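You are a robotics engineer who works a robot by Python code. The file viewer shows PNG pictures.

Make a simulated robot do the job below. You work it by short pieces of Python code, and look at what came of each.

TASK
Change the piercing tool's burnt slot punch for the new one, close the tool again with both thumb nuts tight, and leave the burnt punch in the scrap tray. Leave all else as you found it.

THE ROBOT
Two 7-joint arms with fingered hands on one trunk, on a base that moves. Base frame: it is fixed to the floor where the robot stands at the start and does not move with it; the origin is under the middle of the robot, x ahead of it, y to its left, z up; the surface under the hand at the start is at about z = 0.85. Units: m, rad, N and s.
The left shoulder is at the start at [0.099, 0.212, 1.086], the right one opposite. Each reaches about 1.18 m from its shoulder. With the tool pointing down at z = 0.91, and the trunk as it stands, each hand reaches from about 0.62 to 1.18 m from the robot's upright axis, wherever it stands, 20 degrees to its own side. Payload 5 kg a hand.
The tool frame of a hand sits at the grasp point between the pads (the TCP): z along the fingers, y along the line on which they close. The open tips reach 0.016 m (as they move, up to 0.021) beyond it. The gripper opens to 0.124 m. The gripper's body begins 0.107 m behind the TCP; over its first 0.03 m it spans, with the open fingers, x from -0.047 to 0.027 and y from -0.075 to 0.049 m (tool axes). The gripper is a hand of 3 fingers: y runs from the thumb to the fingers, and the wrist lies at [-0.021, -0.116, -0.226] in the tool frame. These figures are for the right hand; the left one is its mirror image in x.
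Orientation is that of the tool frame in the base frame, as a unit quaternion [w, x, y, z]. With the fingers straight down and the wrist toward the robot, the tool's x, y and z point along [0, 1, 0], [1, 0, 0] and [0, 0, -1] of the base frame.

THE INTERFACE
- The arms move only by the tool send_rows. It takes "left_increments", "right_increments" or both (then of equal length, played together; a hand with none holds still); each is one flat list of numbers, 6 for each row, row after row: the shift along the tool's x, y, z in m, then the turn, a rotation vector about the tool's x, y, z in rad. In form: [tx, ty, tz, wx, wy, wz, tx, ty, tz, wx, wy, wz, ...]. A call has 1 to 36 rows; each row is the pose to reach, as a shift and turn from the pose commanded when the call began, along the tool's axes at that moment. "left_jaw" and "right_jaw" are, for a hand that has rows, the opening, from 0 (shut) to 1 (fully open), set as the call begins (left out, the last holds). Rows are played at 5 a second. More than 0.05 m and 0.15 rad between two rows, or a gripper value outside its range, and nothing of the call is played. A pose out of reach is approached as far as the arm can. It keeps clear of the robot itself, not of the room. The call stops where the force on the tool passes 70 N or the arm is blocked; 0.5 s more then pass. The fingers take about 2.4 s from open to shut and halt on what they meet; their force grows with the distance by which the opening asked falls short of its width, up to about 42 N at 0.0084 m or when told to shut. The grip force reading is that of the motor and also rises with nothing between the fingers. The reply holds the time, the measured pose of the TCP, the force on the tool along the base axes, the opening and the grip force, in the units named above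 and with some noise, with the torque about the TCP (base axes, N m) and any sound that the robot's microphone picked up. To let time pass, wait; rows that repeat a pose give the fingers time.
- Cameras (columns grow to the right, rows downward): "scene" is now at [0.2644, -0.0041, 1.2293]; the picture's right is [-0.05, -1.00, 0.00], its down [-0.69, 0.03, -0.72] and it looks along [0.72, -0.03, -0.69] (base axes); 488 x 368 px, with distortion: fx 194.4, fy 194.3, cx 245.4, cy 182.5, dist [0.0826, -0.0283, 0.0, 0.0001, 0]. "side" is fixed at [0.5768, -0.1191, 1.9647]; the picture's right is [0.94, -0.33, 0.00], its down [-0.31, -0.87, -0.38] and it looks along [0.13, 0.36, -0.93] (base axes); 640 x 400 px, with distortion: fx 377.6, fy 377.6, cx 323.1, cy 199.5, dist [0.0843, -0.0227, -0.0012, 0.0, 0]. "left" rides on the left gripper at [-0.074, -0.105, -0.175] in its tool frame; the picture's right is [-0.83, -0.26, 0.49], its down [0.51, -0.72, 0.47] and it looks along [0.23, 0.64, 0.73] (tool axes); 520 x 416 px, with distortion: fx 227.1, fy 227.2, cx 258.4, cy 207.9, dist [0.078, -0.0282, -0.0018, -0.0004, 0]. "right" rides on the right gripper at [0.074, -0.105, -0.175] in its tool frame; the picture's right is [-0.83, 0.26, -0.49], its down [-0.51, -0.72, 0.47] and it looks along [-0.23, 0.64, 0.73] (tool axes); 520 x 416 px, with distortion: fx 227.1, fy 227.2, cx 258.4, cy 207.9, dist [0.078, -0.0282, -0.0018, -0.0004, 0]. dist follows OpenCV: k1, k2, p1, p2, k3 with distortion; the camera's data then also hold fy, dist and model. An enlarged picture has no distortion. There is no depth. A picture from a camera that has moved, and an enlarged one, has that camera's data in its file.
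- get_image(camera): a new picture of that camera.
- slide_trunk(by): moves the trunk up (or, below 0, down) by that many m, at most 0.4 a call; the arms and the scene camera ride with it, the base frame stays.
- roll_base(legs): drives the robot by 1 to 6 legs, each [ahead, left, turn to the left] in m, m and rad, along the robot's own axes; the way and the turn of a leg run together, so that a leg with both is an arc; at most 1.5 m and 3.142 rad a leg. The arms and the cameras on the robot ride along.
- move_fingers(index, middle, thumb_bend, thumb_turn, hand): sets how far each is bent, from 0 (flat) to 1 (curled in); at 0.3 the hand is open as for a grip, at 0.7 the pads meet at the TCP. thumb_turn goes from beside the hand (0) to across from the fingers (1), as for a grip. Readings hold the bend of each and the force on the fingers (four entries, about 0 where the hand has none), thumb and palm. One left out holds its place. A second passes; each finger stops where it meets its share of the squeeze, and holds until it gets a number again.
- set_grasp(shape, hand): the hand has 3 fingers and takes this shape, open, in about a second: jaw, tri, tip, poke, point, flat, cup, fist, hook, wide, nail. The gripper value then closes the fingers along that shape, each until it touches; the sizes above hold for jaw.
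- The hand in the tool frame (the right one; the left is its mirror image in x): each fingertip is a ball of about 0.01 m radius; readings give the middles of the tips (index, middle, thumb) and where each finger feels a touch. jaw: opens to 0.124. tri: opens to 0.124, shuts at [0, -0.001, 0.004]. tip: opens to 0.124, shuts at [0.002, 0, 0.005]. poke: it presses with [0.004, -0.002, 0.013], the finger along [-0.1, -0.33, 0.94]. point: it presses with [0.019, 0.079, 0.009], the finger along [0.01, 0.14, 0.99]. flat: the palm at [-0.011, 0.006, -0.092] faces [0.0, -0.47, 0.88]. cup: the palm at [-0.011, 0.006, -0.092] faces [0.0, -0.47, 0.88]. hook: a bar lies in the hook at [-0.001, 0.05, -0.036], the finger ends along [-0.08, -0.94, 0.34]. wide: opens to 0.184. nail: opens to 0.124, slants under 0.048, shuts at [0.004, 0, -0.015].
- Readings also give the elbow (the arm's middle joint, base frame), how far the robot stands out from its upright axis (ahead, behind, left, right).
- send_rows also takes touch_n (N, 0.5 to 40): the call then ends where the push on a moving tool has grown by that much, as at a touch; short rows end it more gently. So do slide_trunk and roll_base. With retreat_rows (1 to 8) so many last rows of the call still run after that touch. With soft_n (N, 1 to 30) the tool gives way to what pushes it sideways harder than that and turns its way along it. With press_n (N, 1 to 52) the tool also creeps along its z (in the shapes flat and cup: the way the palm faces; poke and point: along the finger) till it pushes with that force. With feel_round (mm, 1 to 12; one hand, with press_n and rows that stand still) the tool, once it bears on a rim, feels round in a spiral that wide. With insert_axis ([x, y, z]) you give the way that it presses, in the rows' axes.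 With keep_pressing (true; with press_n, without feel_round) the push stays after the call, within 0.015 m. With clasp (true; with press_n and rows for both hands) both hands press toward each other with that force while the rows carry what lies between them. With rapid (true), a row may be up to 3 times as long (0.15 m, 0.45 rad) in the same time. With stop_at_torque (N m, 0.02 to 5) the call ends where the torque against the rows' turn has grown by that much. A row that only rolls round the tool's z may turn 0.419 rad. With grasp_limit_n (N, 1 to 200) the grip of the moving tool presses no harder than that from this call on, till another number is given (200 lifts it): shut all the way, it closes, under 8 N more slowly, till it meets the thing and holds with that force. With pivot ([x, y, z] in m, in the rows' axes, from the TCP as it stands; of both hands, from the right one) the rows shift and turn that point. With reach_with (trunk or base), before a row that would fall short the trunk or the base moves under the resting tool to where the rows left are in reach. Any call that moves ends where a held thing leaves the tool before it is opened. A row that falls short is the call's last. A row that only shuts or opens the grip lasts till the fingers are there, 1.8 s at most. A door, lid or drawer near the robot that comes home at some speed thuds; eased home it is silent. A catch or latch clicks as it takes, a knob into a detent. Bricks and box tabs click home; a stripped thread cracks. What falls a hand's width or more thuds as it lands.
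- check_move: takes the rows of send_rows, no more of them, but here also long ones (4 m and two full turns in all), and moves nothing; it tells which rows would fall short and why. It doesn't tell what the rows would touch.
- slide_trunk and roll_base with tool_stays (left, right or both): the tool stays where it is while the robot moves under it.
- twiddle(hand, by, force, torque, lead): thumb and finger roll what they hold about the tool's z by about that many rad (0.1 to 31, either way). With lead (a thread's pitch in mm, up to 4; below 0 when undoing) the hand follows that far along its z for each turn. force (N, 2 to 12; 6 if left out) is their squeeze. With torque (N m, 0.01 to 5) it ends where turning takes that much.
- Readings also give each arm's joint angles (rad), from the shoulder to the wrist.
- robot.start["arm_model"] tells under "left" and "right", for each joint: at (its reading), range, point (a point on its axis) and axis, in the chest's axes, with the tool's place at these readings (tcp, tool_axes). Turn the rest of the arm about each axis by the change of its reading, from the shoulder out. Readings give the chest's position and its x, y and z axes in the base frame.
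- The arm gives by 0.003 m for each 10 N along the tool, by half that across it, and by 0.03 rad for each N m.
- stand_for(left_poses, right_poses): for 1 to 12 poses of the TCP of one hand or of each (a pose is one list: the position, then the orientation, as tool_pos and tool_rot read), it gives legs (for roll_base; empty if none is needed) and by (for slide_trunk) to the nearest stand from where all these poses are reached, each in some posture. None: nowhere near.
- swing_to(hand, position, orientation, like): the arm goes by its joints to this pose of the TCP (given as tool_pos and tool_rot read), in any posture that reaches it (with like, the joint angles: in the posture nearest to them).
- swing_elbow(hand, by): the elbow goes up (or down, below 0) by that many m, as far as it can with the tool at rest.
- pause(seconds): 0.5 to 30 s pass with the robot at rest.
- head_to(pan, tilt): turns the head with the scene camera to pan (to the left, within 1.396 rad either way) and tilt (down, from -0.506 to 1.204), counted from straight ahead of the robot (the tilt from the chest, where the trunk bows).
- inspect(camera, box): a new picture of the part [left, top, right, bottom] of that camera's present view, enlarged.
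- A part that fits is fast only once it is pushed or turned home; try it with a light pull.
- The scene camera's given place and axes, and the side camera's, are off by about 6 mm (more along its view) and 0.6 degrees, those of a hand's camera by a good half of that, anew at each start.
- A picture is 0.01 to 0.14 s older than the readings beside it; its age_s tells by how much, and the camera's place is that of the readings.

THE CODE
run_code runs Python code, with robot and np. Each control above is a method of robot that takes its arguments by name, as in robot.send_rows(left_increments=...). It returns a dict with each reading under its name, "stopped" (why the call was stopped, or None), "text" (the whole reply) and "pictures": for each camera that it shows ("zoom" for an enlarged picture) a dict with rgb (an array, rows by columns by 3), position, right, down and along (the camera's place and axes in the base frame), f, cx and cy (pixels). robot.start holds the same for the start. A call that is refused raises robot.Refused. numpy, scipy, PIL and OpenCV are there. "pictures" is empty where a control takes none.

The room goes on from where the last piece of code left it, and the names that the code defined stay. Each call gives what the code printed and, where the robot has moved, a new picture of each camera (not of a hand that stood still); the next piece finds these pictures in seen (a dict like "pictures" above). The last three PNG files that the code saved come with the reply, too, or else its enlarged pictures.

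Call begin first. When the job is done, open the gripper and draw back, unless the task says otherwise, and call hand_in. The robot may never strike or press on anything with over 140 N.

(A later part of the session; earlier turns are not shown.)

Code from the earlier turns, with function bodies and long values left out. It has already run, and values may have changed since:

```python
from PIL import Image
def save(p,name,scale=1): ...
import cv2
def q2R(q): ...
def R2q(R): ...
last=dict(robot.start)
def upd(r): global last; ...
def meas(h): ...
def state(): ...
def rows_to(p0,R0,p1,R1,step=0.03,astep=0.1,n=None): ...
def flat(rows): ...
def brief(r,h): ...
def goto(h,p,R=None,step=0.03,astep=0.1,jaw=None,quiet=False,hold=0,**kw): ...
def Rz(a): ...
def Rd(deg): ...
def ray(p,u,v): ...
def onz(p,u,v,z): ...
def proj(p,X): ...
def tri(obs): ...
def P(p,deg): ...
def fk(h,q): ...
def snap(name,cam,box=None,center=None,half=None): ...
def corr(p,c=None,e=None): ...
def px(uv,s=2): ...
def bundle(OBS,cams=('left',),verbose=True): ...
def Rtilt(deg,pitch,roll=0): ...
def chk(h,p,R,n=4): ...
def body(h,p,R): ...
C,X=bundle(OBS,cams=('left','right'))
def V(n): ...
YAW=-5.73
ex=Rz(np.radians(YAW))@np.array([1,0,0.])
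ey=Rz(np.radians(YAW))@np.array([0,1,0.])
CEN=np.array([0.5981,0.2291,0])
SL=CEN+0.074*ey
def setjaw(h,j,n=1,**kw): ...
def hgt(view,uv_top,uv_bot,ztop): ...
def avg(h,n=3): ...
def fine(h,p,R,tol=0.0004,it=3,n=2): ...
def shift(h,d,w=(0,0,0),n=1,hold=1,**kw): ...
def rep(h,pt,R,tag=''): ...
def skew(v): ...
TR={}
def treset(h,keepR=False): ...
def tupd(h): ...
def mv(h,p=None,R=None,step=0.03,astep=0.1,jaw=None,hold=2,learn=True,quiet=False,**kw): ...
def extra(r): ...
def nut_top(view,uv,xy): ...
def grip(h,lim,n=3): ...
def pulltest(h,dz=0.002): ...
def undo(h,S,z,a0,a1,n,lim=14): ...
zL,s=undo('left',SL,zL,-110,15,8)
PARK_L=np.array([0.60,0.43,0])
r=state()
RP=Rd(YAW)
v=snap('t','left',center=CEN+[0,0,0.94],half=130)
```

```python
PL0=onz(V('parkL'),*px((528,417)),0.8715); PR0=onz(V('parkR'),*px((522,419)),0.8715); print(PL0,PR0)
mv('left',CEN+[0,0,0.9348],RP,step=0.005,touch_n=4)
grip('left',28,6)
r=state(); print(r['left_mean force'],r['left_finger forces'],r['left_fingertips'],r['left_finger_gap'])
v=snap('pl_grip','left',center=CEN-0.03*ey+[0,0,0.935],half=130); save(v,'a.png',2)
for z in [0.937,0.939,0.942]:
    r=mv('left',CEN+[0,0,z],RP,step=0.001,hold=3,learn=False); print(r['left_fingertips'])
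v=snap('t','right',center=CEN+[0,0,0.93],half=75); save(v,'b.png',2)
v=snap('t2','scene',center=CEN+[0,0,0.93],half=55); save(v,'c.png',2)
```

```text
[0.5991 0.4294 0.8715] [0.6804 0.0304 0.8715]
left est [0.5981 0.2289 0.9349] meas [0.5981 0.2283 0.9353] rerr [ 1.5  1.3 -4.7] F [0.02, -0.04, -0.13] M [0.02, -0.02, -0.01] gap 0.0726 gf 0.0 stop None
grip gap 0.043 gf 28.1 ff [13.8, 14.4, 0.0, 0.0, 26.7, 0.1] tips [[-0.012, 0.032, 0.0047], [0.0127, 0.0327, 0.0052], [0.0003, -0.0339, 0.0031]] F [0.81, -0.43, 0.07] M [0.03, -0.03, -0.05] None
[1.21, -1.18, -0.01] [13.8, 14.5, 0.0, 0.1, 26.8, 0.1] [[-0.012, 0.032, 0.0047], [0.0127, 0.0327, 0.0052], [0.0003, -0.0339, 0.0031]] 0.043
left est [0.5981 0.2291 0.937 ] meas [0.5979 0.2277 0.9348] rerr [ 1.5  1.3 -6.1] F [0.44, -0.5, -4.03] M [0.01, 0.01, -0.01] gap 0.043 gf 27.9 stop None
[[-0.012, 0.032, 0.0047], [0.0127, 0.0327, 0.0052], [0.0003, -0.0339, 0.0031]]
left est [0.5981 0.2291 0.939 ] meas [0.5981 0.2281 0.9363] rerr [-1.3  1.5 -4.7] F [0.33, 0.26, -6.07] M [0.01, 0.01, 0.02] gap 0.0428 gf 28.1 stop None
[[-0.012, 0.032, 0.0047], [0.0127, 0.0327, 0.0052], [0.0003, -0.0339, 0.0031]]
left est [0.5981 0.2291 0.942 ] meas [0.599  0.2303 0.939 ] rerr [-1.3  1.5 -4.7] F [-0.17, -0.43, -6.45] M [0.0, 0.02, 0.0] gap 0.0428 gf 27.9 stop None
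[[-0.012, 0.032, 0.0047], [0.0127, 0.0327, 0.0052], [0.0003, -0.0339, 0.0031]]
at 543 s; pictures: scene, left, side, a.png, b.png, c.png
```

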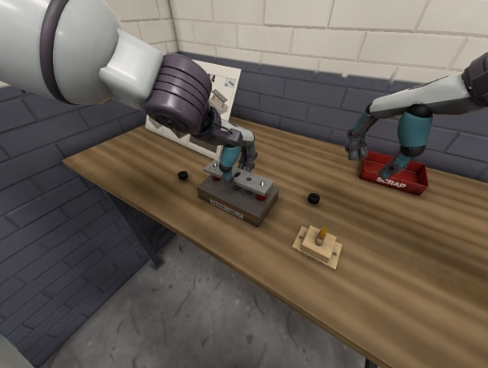

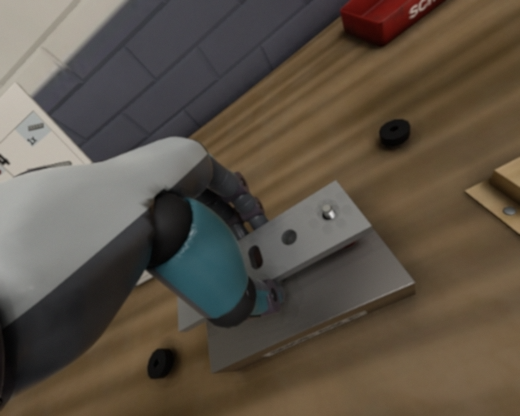

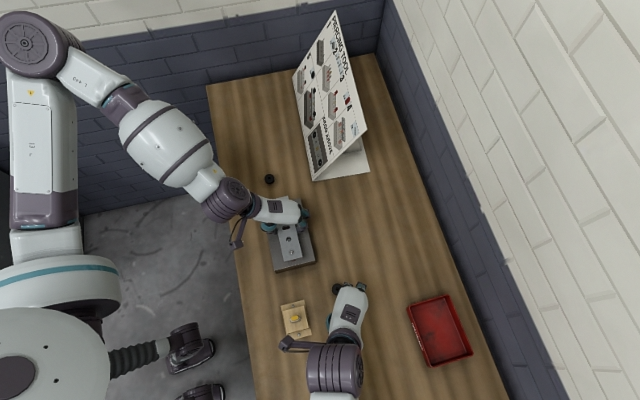

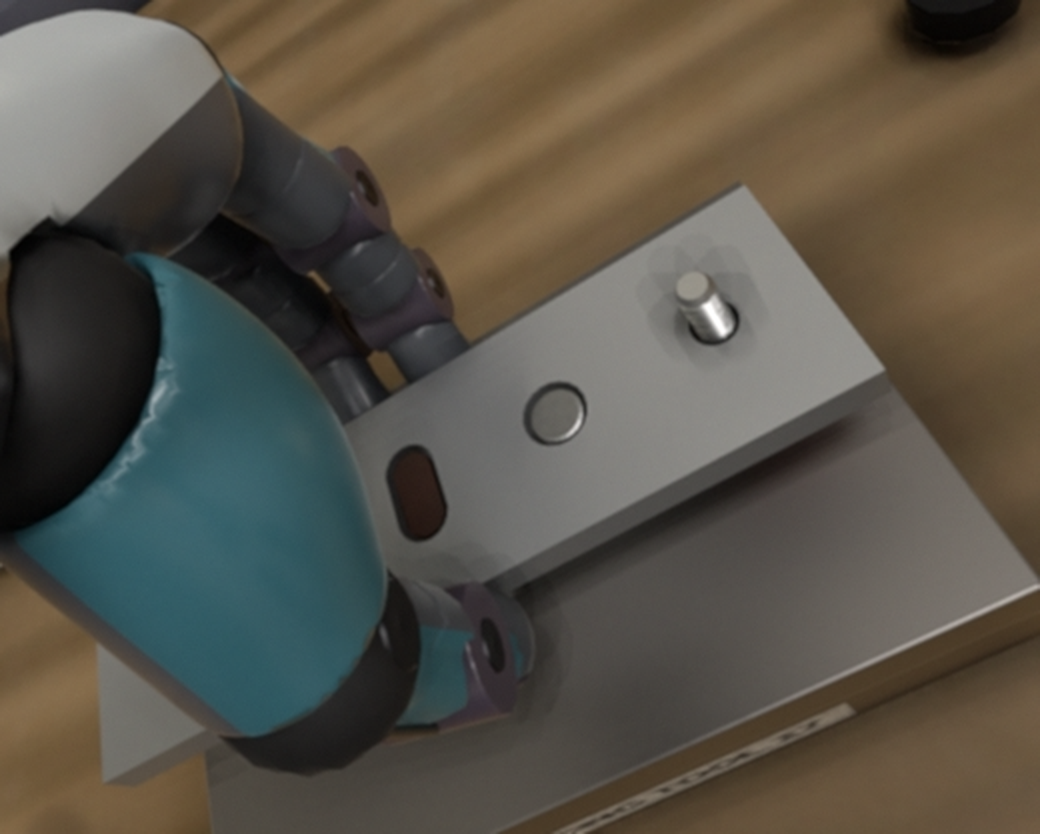

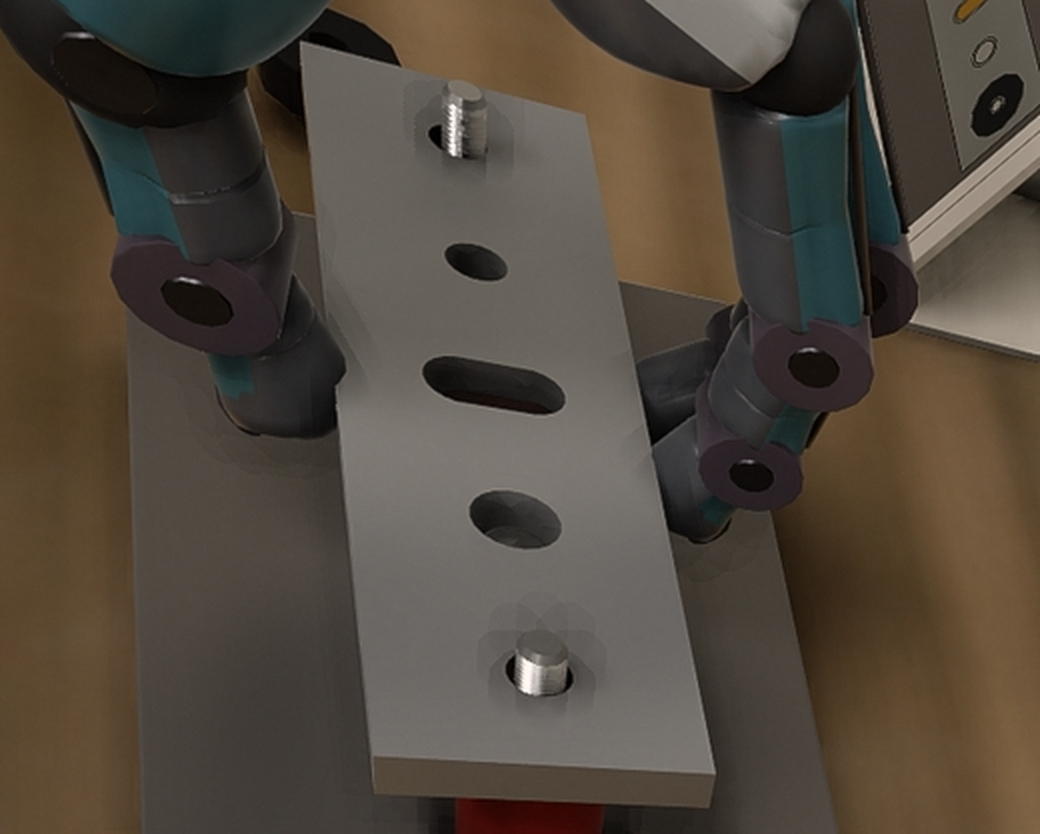

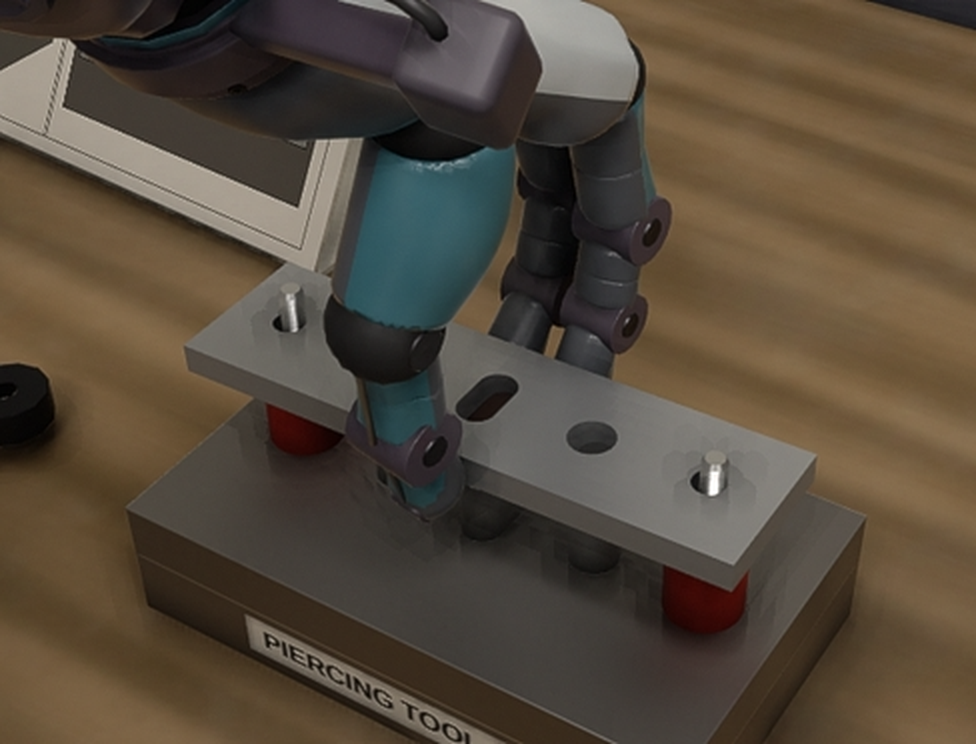

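```python
for z in [0.946,0.951,0.957,0.963,0.969,0.978]:
    r=mv('left',CEN+[0,0,z],RP,step=0.0015,hold=3,learn=False)
    if r['stopped'] or r['left_mean force'][2]<-10: break
print(r['left_fingertips'])
v=snap('pl_up','left',center=TR['left']['p']-0.03*ey,half=130); save(v,'a.png',2)
v=snap('pl_upR','right',center=CEN+[0,0,0.945],half=85); save(v,'b.png',2)
v=snap('t2','scene',center=CEN+[0,0,0.94],half=55); save(v,'c.png',2)
```

```text
left est [0.5981 0.2291 0.946 ] meas [0.5968 0.2271 0.9463] rerr [-1.5 -1.3  0.9] F [0.71, 0.13, -7.15] M [-0.02, -0.01, 0.12] gap 0.0415 gf 28.2 stop None
left est [0.5981 0.2291 0.951 ] meas [0.5985 0.2291 0.9497] rerr [ 0.   0.  -1.9] F [0.11, -0.05, -6.9] M [-0.02, 0.01, 0.0] gap 0.0415 gf 27.8 stop None
left est [0.5981 0.2291 0.957 ] meas [0.5986 0.2286 0.9565] rerr [ 0.   0.  -1.9] F [0.17, 0.13, -6.9] M [0.03, 0.01, 0.02] gap 0.0414 gf 28.5 stop None
left est [0.5981 0.2291 0.963 ] meas [0.5986 0.2293 0.9623] rerr [ 0.   0.  -3.2] F [-0.13, 0.15, -7.21] M [0.0, -0.02, -0.03] gap 0.0414 gf 28.1 stop None
left est [0.5981 0.2291 0.969 ] meas [0.5975 0.2288 0.9684] rerr [ 0.   0.  -3.2] F [0.13, -0.02, -7.15] M [0.01, -0.02, 0.02] gap 0.0418 gf 27.8 stop None
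left est [0.5981 0.2291 0.978 ] meas [0.5972 0.227  0.9768] rerr [ 0.   0.  -3.2] F [-0.45, 0.12, -7.13] M [-0.02, -0.02, -0.01] gap 0.0417 gf 27.3 stop None
[[-0.0121, 0.0316, 0.0051], [0.0129, 0.0305, 0.0053], [-0.0008, -0.034, 0.0034]]
at 553 s; pictures: scene, left, side, a.png, b.png, c.png
```

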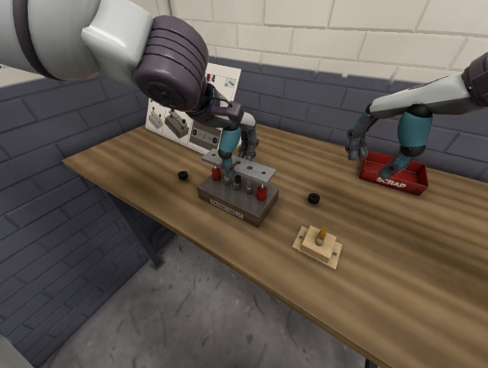

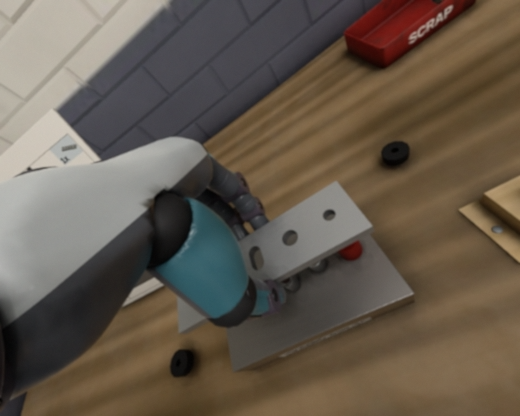

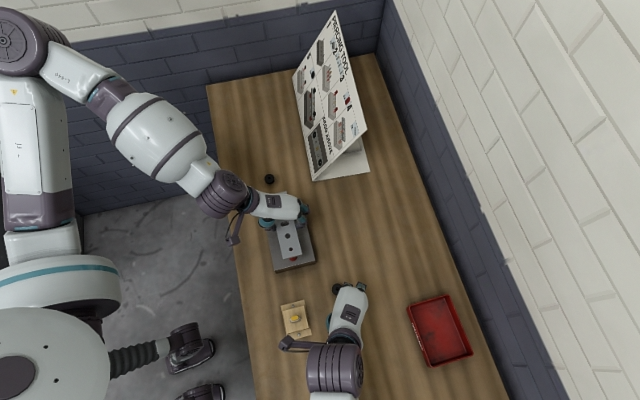

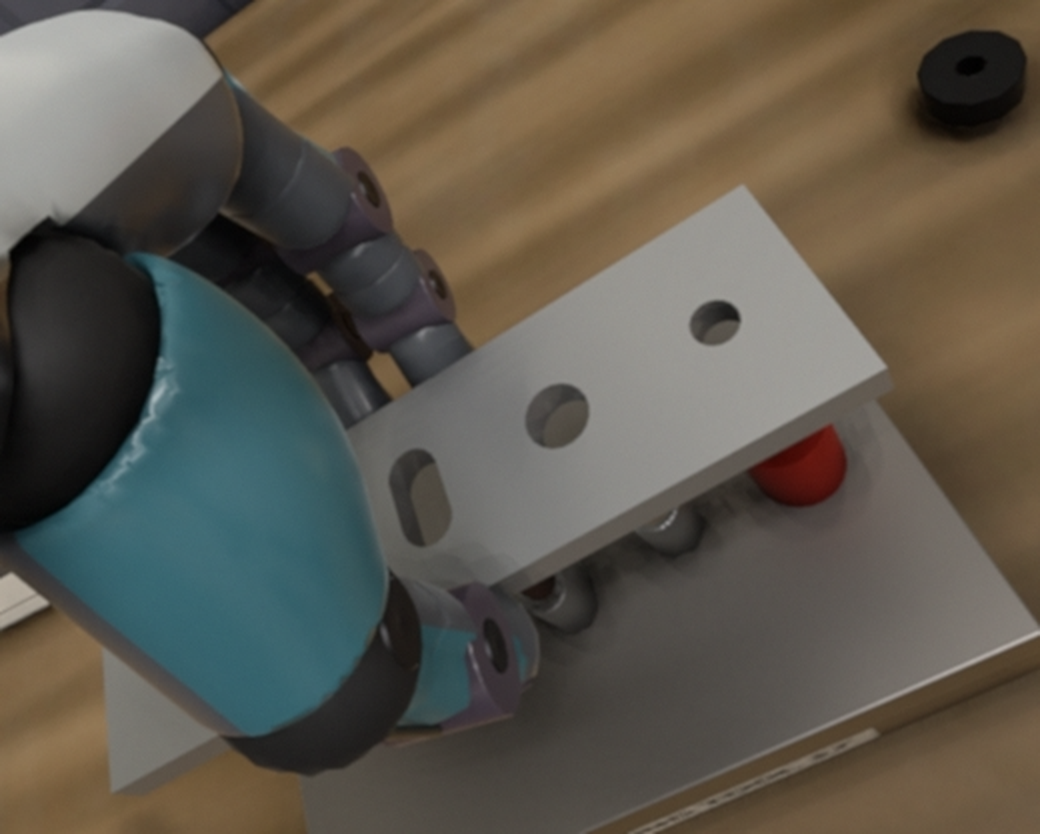

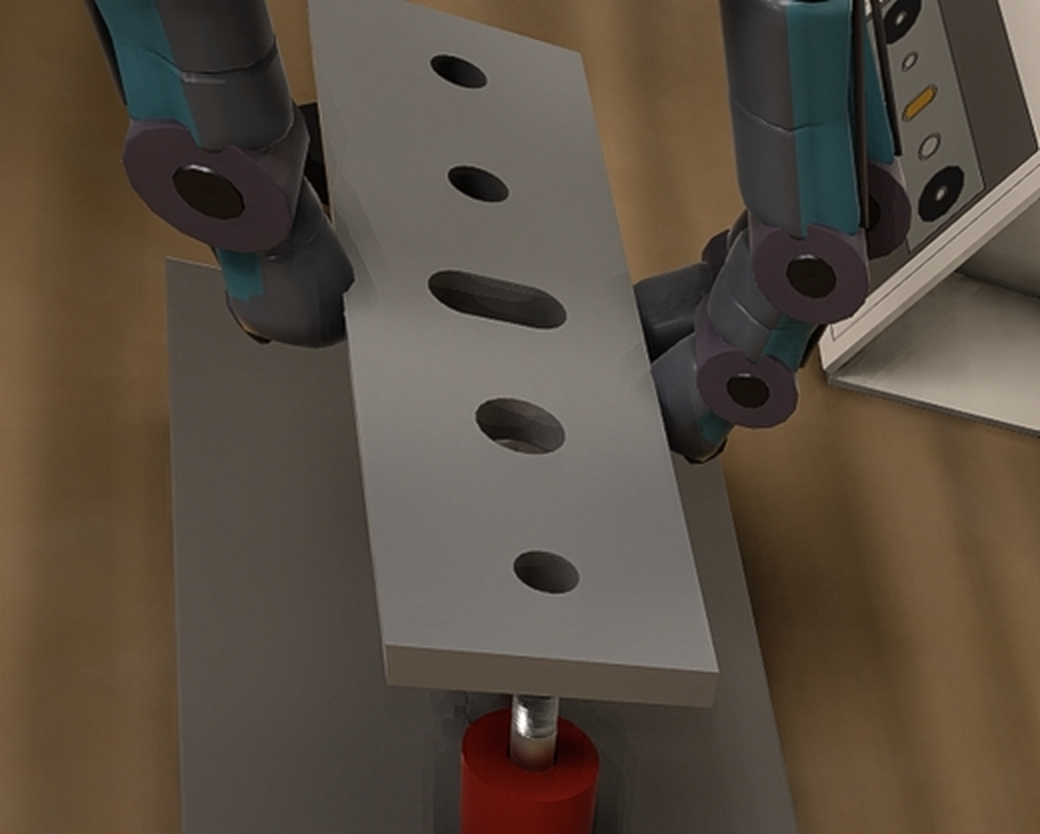

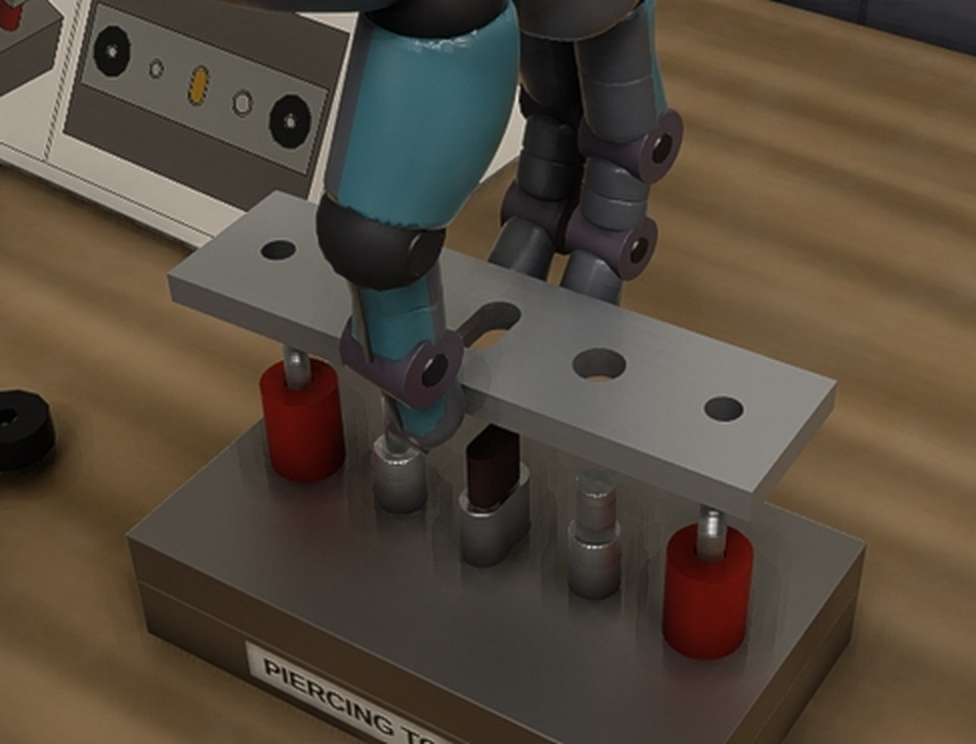

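```python
mv('left',CEN+[0,0,1.0],RP,step=0.006,learn=False)
mv('left',[0.585,0.56,0.99],RP,step=0.015,learn=False); print(last['left_joint angles'],last['left_elbow'],last['stands out'])
mv('left',[0.585,0.56,0.885],RP,step=0.01,learn=False,touch_n=5); print(last['left_joint angles'],last['left_elbow'],last['stands out'])
v=snap('pl_side','left',center=TR['left']['p']-0.03*ey,half=130); save(v,'a.png',2)
upd(robot.set_grasp(shape='tri',hand='right')); setjaw('right',0.4,1); tupd('right')
T1=CEN+[0,0,0.92]
R=Rtilt(20,30,0); p=T1-R@np.array((0.06,0.03,0.11)); print(p)
mv('right',[0.66,0.05,1.06],Rd(35),quiet=True)
mv('right',p,R,hold=3)
v=snap('O1','right',center=T1,half=80); save(v,'b.png',2)
R=Rtilt(10,-20,0); p=T1-R@np.array((0.06,0.03,0.11)); t=chk('right',p,R,6); print(p,t)
if t.startswith('every'):
    mv('right',p,R,hold=3); v=snap('O2','right',center=T1,half=80); save(v,'c.png',2)
```

```text
left est [0.5981 0.2291 1.    ] meas [0.598  0.2287 0.9988] rerr [ 0.   0.  -3.2] F [-0.6, -0.06, -6.66] M [-0.01, -0.02, 0.0] gap 0.0415 gf 28.1 stop None
left est [0.585 0.56  0.99 ] meas [0.5846 0.5604 0.9906] rerr [ 0.   0.  -3.2] F [-0.47, 0.49, -7.25] M [-0.01, -0.02, -0.01] gap 0.0415 gf 27.6 stop None
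[1.169, 1.932, -0.595, 2.035, 1.726, -0.801, 0.197] [0.0342, 0.6681, 1.2664] [0.734, 0.292, 0.749, 0.629]
left est [0.585 0.56  0.885] meas [0.5855 0.5592 0.8862] rerr [ 0.   0.  -3.2] F [0.05, -0.41, -7.37] M [-0.01, 0.0, 0.03] gap 0.0415 gf 28.4 stop None
[1.094, 1.885, -0.733, 2.058, 1.538, -0.623, 0.291] [0.0554, 0.6737, 1.2436] [0.734, 0.292, 0.756, 0.629]
[0.6459 0.1826 1.0303]
right est [0.6451 0.1828 1.0297] meas [0.6442 0.1832 1.0288] rerr [0.2 5.4 6.7] F [0.41, 0.35, -0.49] M [-0.01, -0.02, -0.02] gap 0.0503 gf 0.0 stop None
[0.5437 0.1586 1.0131] every row is in reach
right fingertips at the last pose, as now bent (base frame): [[0.576, 0.177, 1.022], [0.58, 0.153, 1.023], [0.512, 0.154, 0.999]]
right est [0.5435 0.159  1.0135] meas [0.5429 0.1599 1.0141] rerr [ 1.9 -0.4  2.7] F [-0.08, -0.39, 0.01] M [0.01, -0.01, 0.02] gap 0.0503 gf 0.2 stop None
at 574 s; pictures: scene, right, left, side, a.png, b.png, c.png
```

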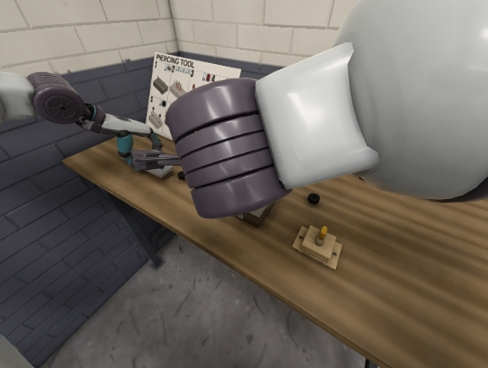

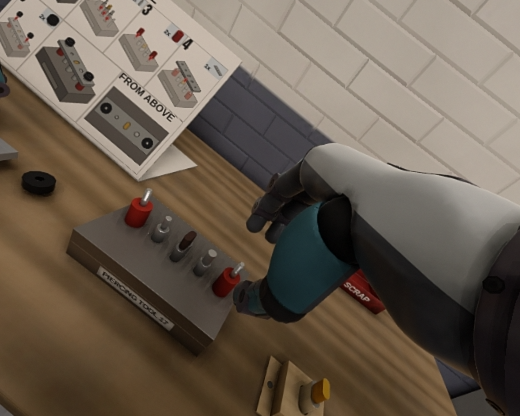

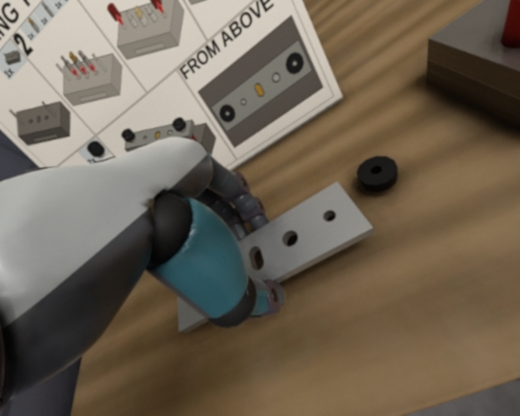

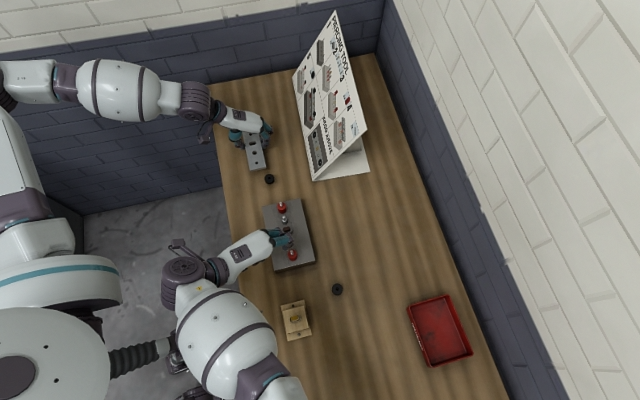

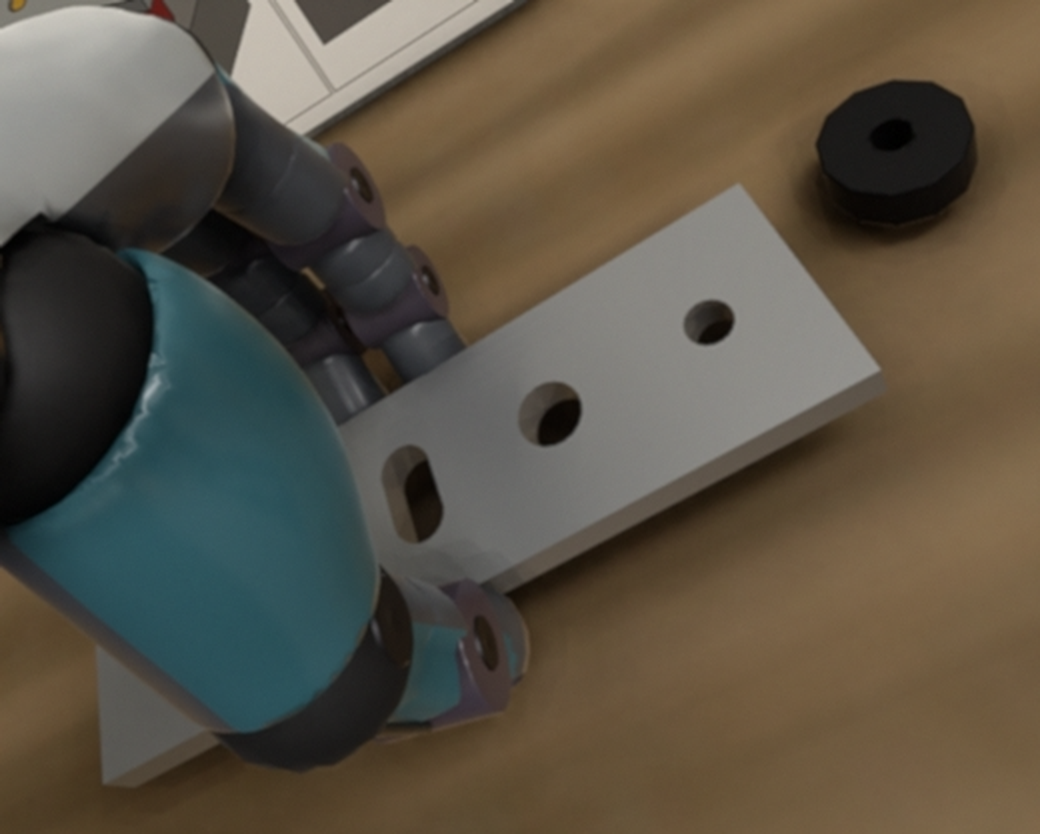

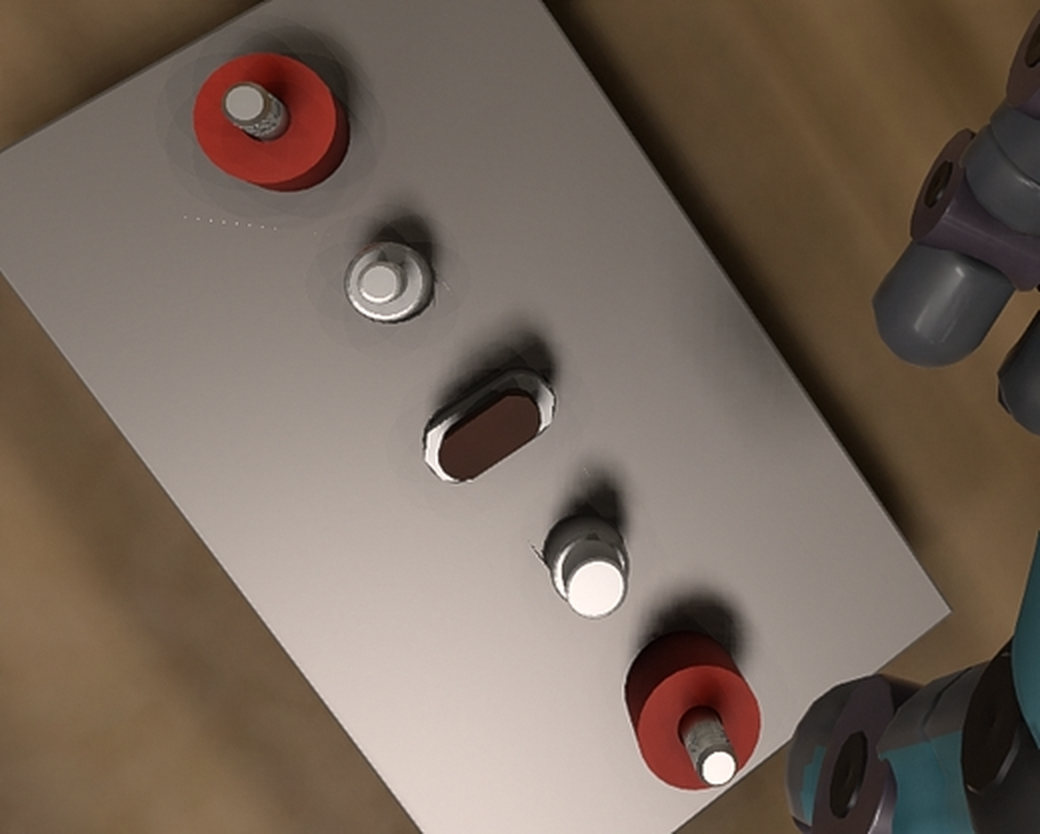

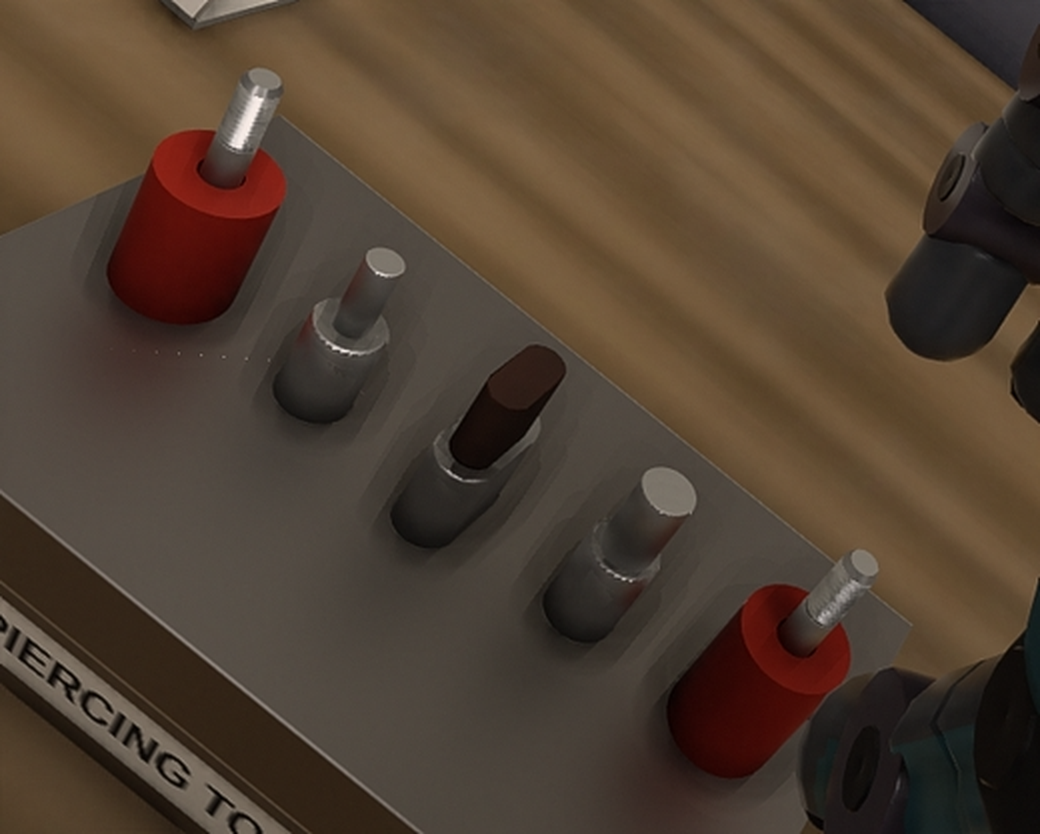

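```python
def loc(P): d=np.array(P)-CEN; return np.round([d@ex*1000,d@ey*1000,P[2]*1000],1)
for nm,a,b in [('slot',(489,435),(527,377)),('sL',(243,102),(262,79)),('sR',(716,768),(861,565)),('small',(378,283),(385,262)),('big',(595,586),(669,490))]:
    Pp,e=tri([(V('O1'),*px(a)),(V('O2'),*px(b))]); print(nm,loc(Pp),e)
def ortho(view,c,z,half=0.025,res=0.0001,grid=0.005,scale=1):
    p=V(view); n=int(2*half/res); g=(np.arange(n)-n/2+0.5)*res
    A,B=np.meshgrid(-g,-g,indexing='ij')
    Pw=np.array([c[0],c[1],z])+A[...,None]*ex+B[...,None]*ey
    d=Pw-p['position']; al=d@p['along']; u=p['cx']+p['f']*(d@p['right'])/al; v=p['cy']+p['f']*(d@p['down'])/al
    im=cv2.remap(p['rgb'].astype(np.uint8),u.astype(np.float32),v.astype(np.float32),cv2.INTER_CUBIC)
    im=(255*(im/255.)**0.7).astype(np.uint8); ov=im.copy()
    k=int(half/grid)
    for i in range(-k,k+1):
        q=int(n/2+i*grid/res); col=(0,255,255) if i==0 else (0,160,0)
        cv2.line(ov,(q,0),(q,n),col,1); cv2.line(ov,(0,q),(n,q),col,1)
    return cv2.addWeighted(ov,0.5,im,0.5,0)
NP=X['np']
im=np.vstack([np.hstack([ortho('O1',CEN,0.9355),ortho('O2',CEN,0.9355),ortho('O2',CEN,0.915)]),np.hstack([ortho('R5',NP,0.915),ortho('R6',NP,0.915),ortho('R6',NP,0.895)])])
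Image.fromarray(im).save('a.png')
```

```text
slot [ -0.9   1.8 936.8] [0.0001, 0.0001]
sL [ -1.2  75.5 953.6] [0.0003, 0.0003]
sR [ -1.5 -71.8 953.5] [0.0, 0.0]
small [ -1.4  37.4 937.3] [0.0002, 0.0002]
big [ -1.1 -33.9 937.4] [0.0001, 0.0001]
at 574 s; pictures: a.png
```

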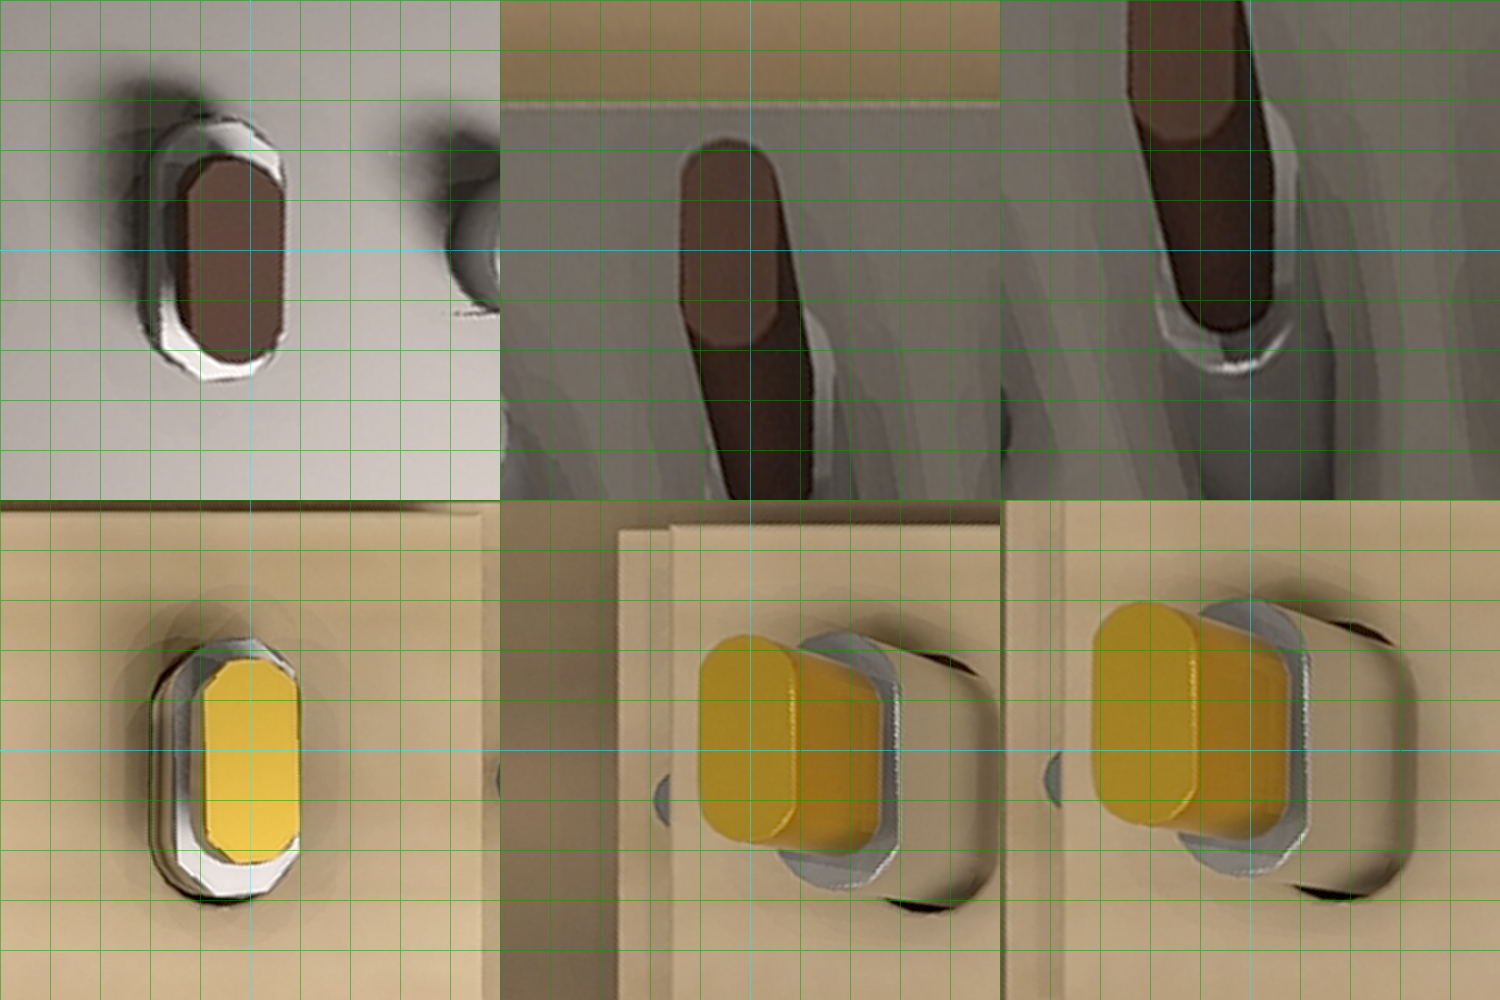

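```python
mv('right',CEN+[0,0,1.02],RP,hold=3); print(last['right_joint angles'],last['right_elbow'])
for z in [1.0,0.985,0.972]: mv('right',CEN+[0,0,z],RP)
v=snap('O3','right',center=T1,half=90); save(v,'a.png',2)
print(last['right_fingertips'],last['right_joint angles'])
im=np.hstack([ortho('O3',CEN,0.936),ortho('O3',SL,0.9525)]); Image.fromarray(im).save('b.png')
```

```text
right est [0.5977 0.2291 1.0202] meas [0.5967 0.2293 1.0206] rerr [-0.1 -2.8 -1.9] F [0.34, 0.17, -0.11] M [-0.01, -0.04, 0.02] gap 0.0503 gf 0.0 stop None
[2.587, 0.082, -1.66, 1.906, 1.333, -1.606, 1.918] [0.534, -0.2155, 1.3113]
right est [0.5976 0.2293 0.9999] meas [0.5963 0.2298 0.9998] rerr [-0.1 -2.8 -1.9] F [0.01, 0.16, 0.11] M [-0.02, 0.02, 0.0] gap 0.0503 gf 0.0 stop None
right est [0.5979 0.2291 0.9852] meas [0.5971 0.2291 0.9858] rerr [-0.1 -2.8 -1.9] F [-0.37, 0.05, -0.15] M [-0.01, -0.01, 0.03] gap 0.0503 gf 0.0 stop None
right est [0.5982 0.2291 0.9719] meas [0.5986 0.2292 0.9715] rerr [-0.1 -2.8 -1.9] F [0.28, -0.15, -0.33] M [-0.01, -0.02, 0.03] gap 0.0503 gf 0.0 stop None
[[0.0124, 0.0349, 0.0048], [-0.0128, 0.0351, 0.0037], [0.0006, -0.0364, 0.0036]] [2.543, 0.07, -1.714, 1.927, 1.272, -1.578, 1.965]
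at 578 s; pictures: scene, right, side, a.png, b.png
```

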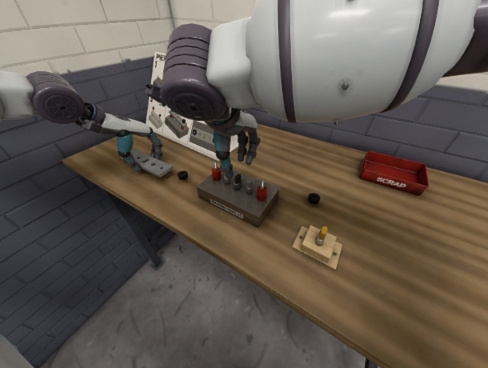

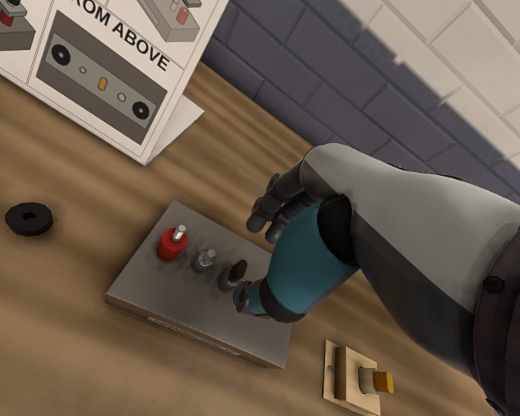

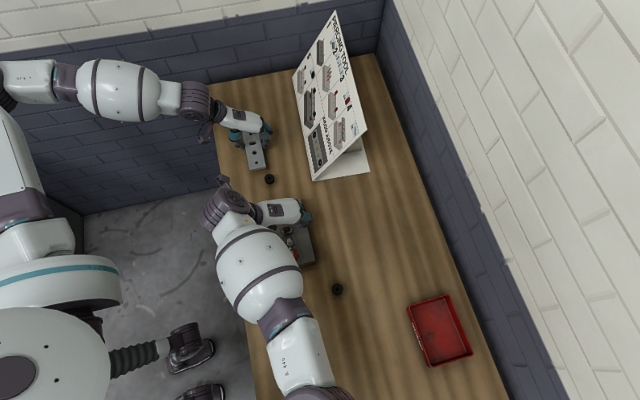

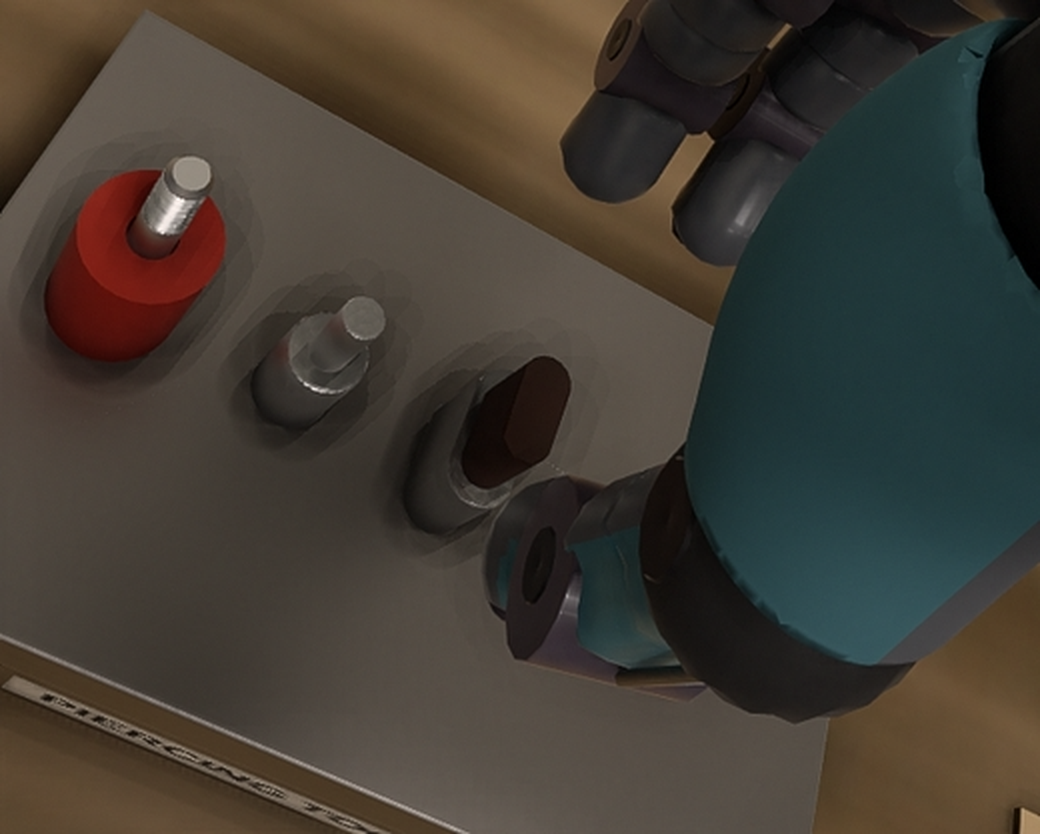

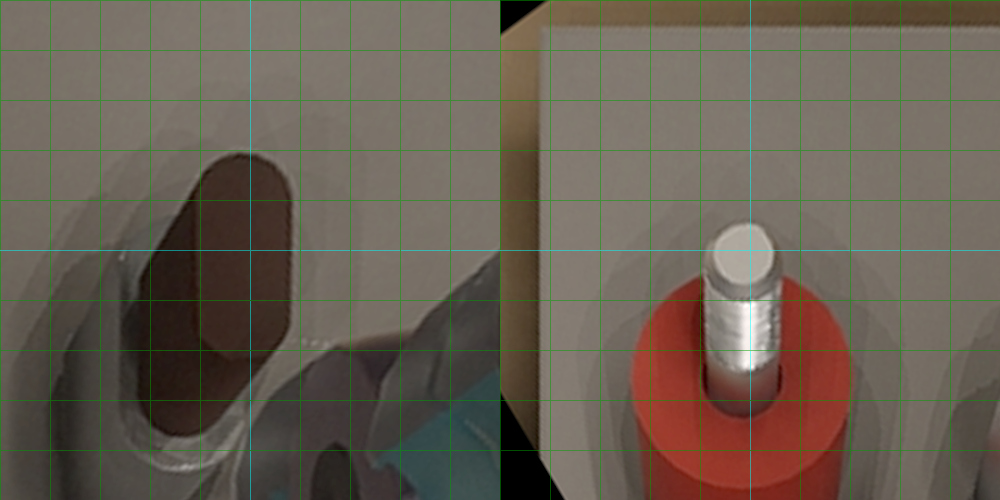

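```python
C2=CEN-0.0005*ex+0.0007*ey
G=C2-0.002*ex
mv('right',G+[0,0,0.945],RP,step=0.01,touch_n=4)
mv('right',G+[0,0,0.9145],RP,step=0.005,touch_n=4)
v=snap('O4','right',center=T1,half=60); save(v,'a.png',2)
grip('right',10,6); r=state(); print(r['right_mean force'],r['right_finger forces'],r['right_fingertips'],r['right_finger_gap'])
v=snap('O5','right',center=T1,half=60); save(v,'b.png',2)
v=snap('t2','scene',center=CEN+[0,0,0.92],half=41); save(v,'c.png',2)
```

```text
right est [0.5959 0.23   0.945 ] meas [0.5969 0.2297 0.9448] rerr [-0.1 -2.8 -1.9] F [0.29, 0.48, -0.39] M [-0.01, 0.01, -0.03] gap 0.0503 gf 0.1 stop None
right est [0.596  0.2296 0.9146] meas [0.5973 0.2281 0.9152] rerr [-0.1 -2.8 -1.9] F [0.07, -0.19, -0.38] M [-0.03, 0.02, 0.01] gap 0.0503 gf 0.1 stop None
grip gap 0.0177 gf 6.7 ff [2.3, 3.6, 0.0, 0.0, 6.4, 0.1] tips [[0.0121, 0.0157, 0.0046], [-0.0123, 0.0179, 0.005], [0.0, -0.0207, 0.0033]] F [-0.34, 0.02, 0.12] M [-0.01, -0.01, 0.0] None
[-0.75, 0.54, 0.15] [2.2, 3.8, 0.0, 0.0, 6.5, 0.1] [[0.012, 0.0157, 0.0043], [-0.0123, 0.0179, 0.005], [0.0, -0.0207, 0.0033]] 0.0177
at 585 s; pictures: scene, right, side, a.png, b.png, c.png
```

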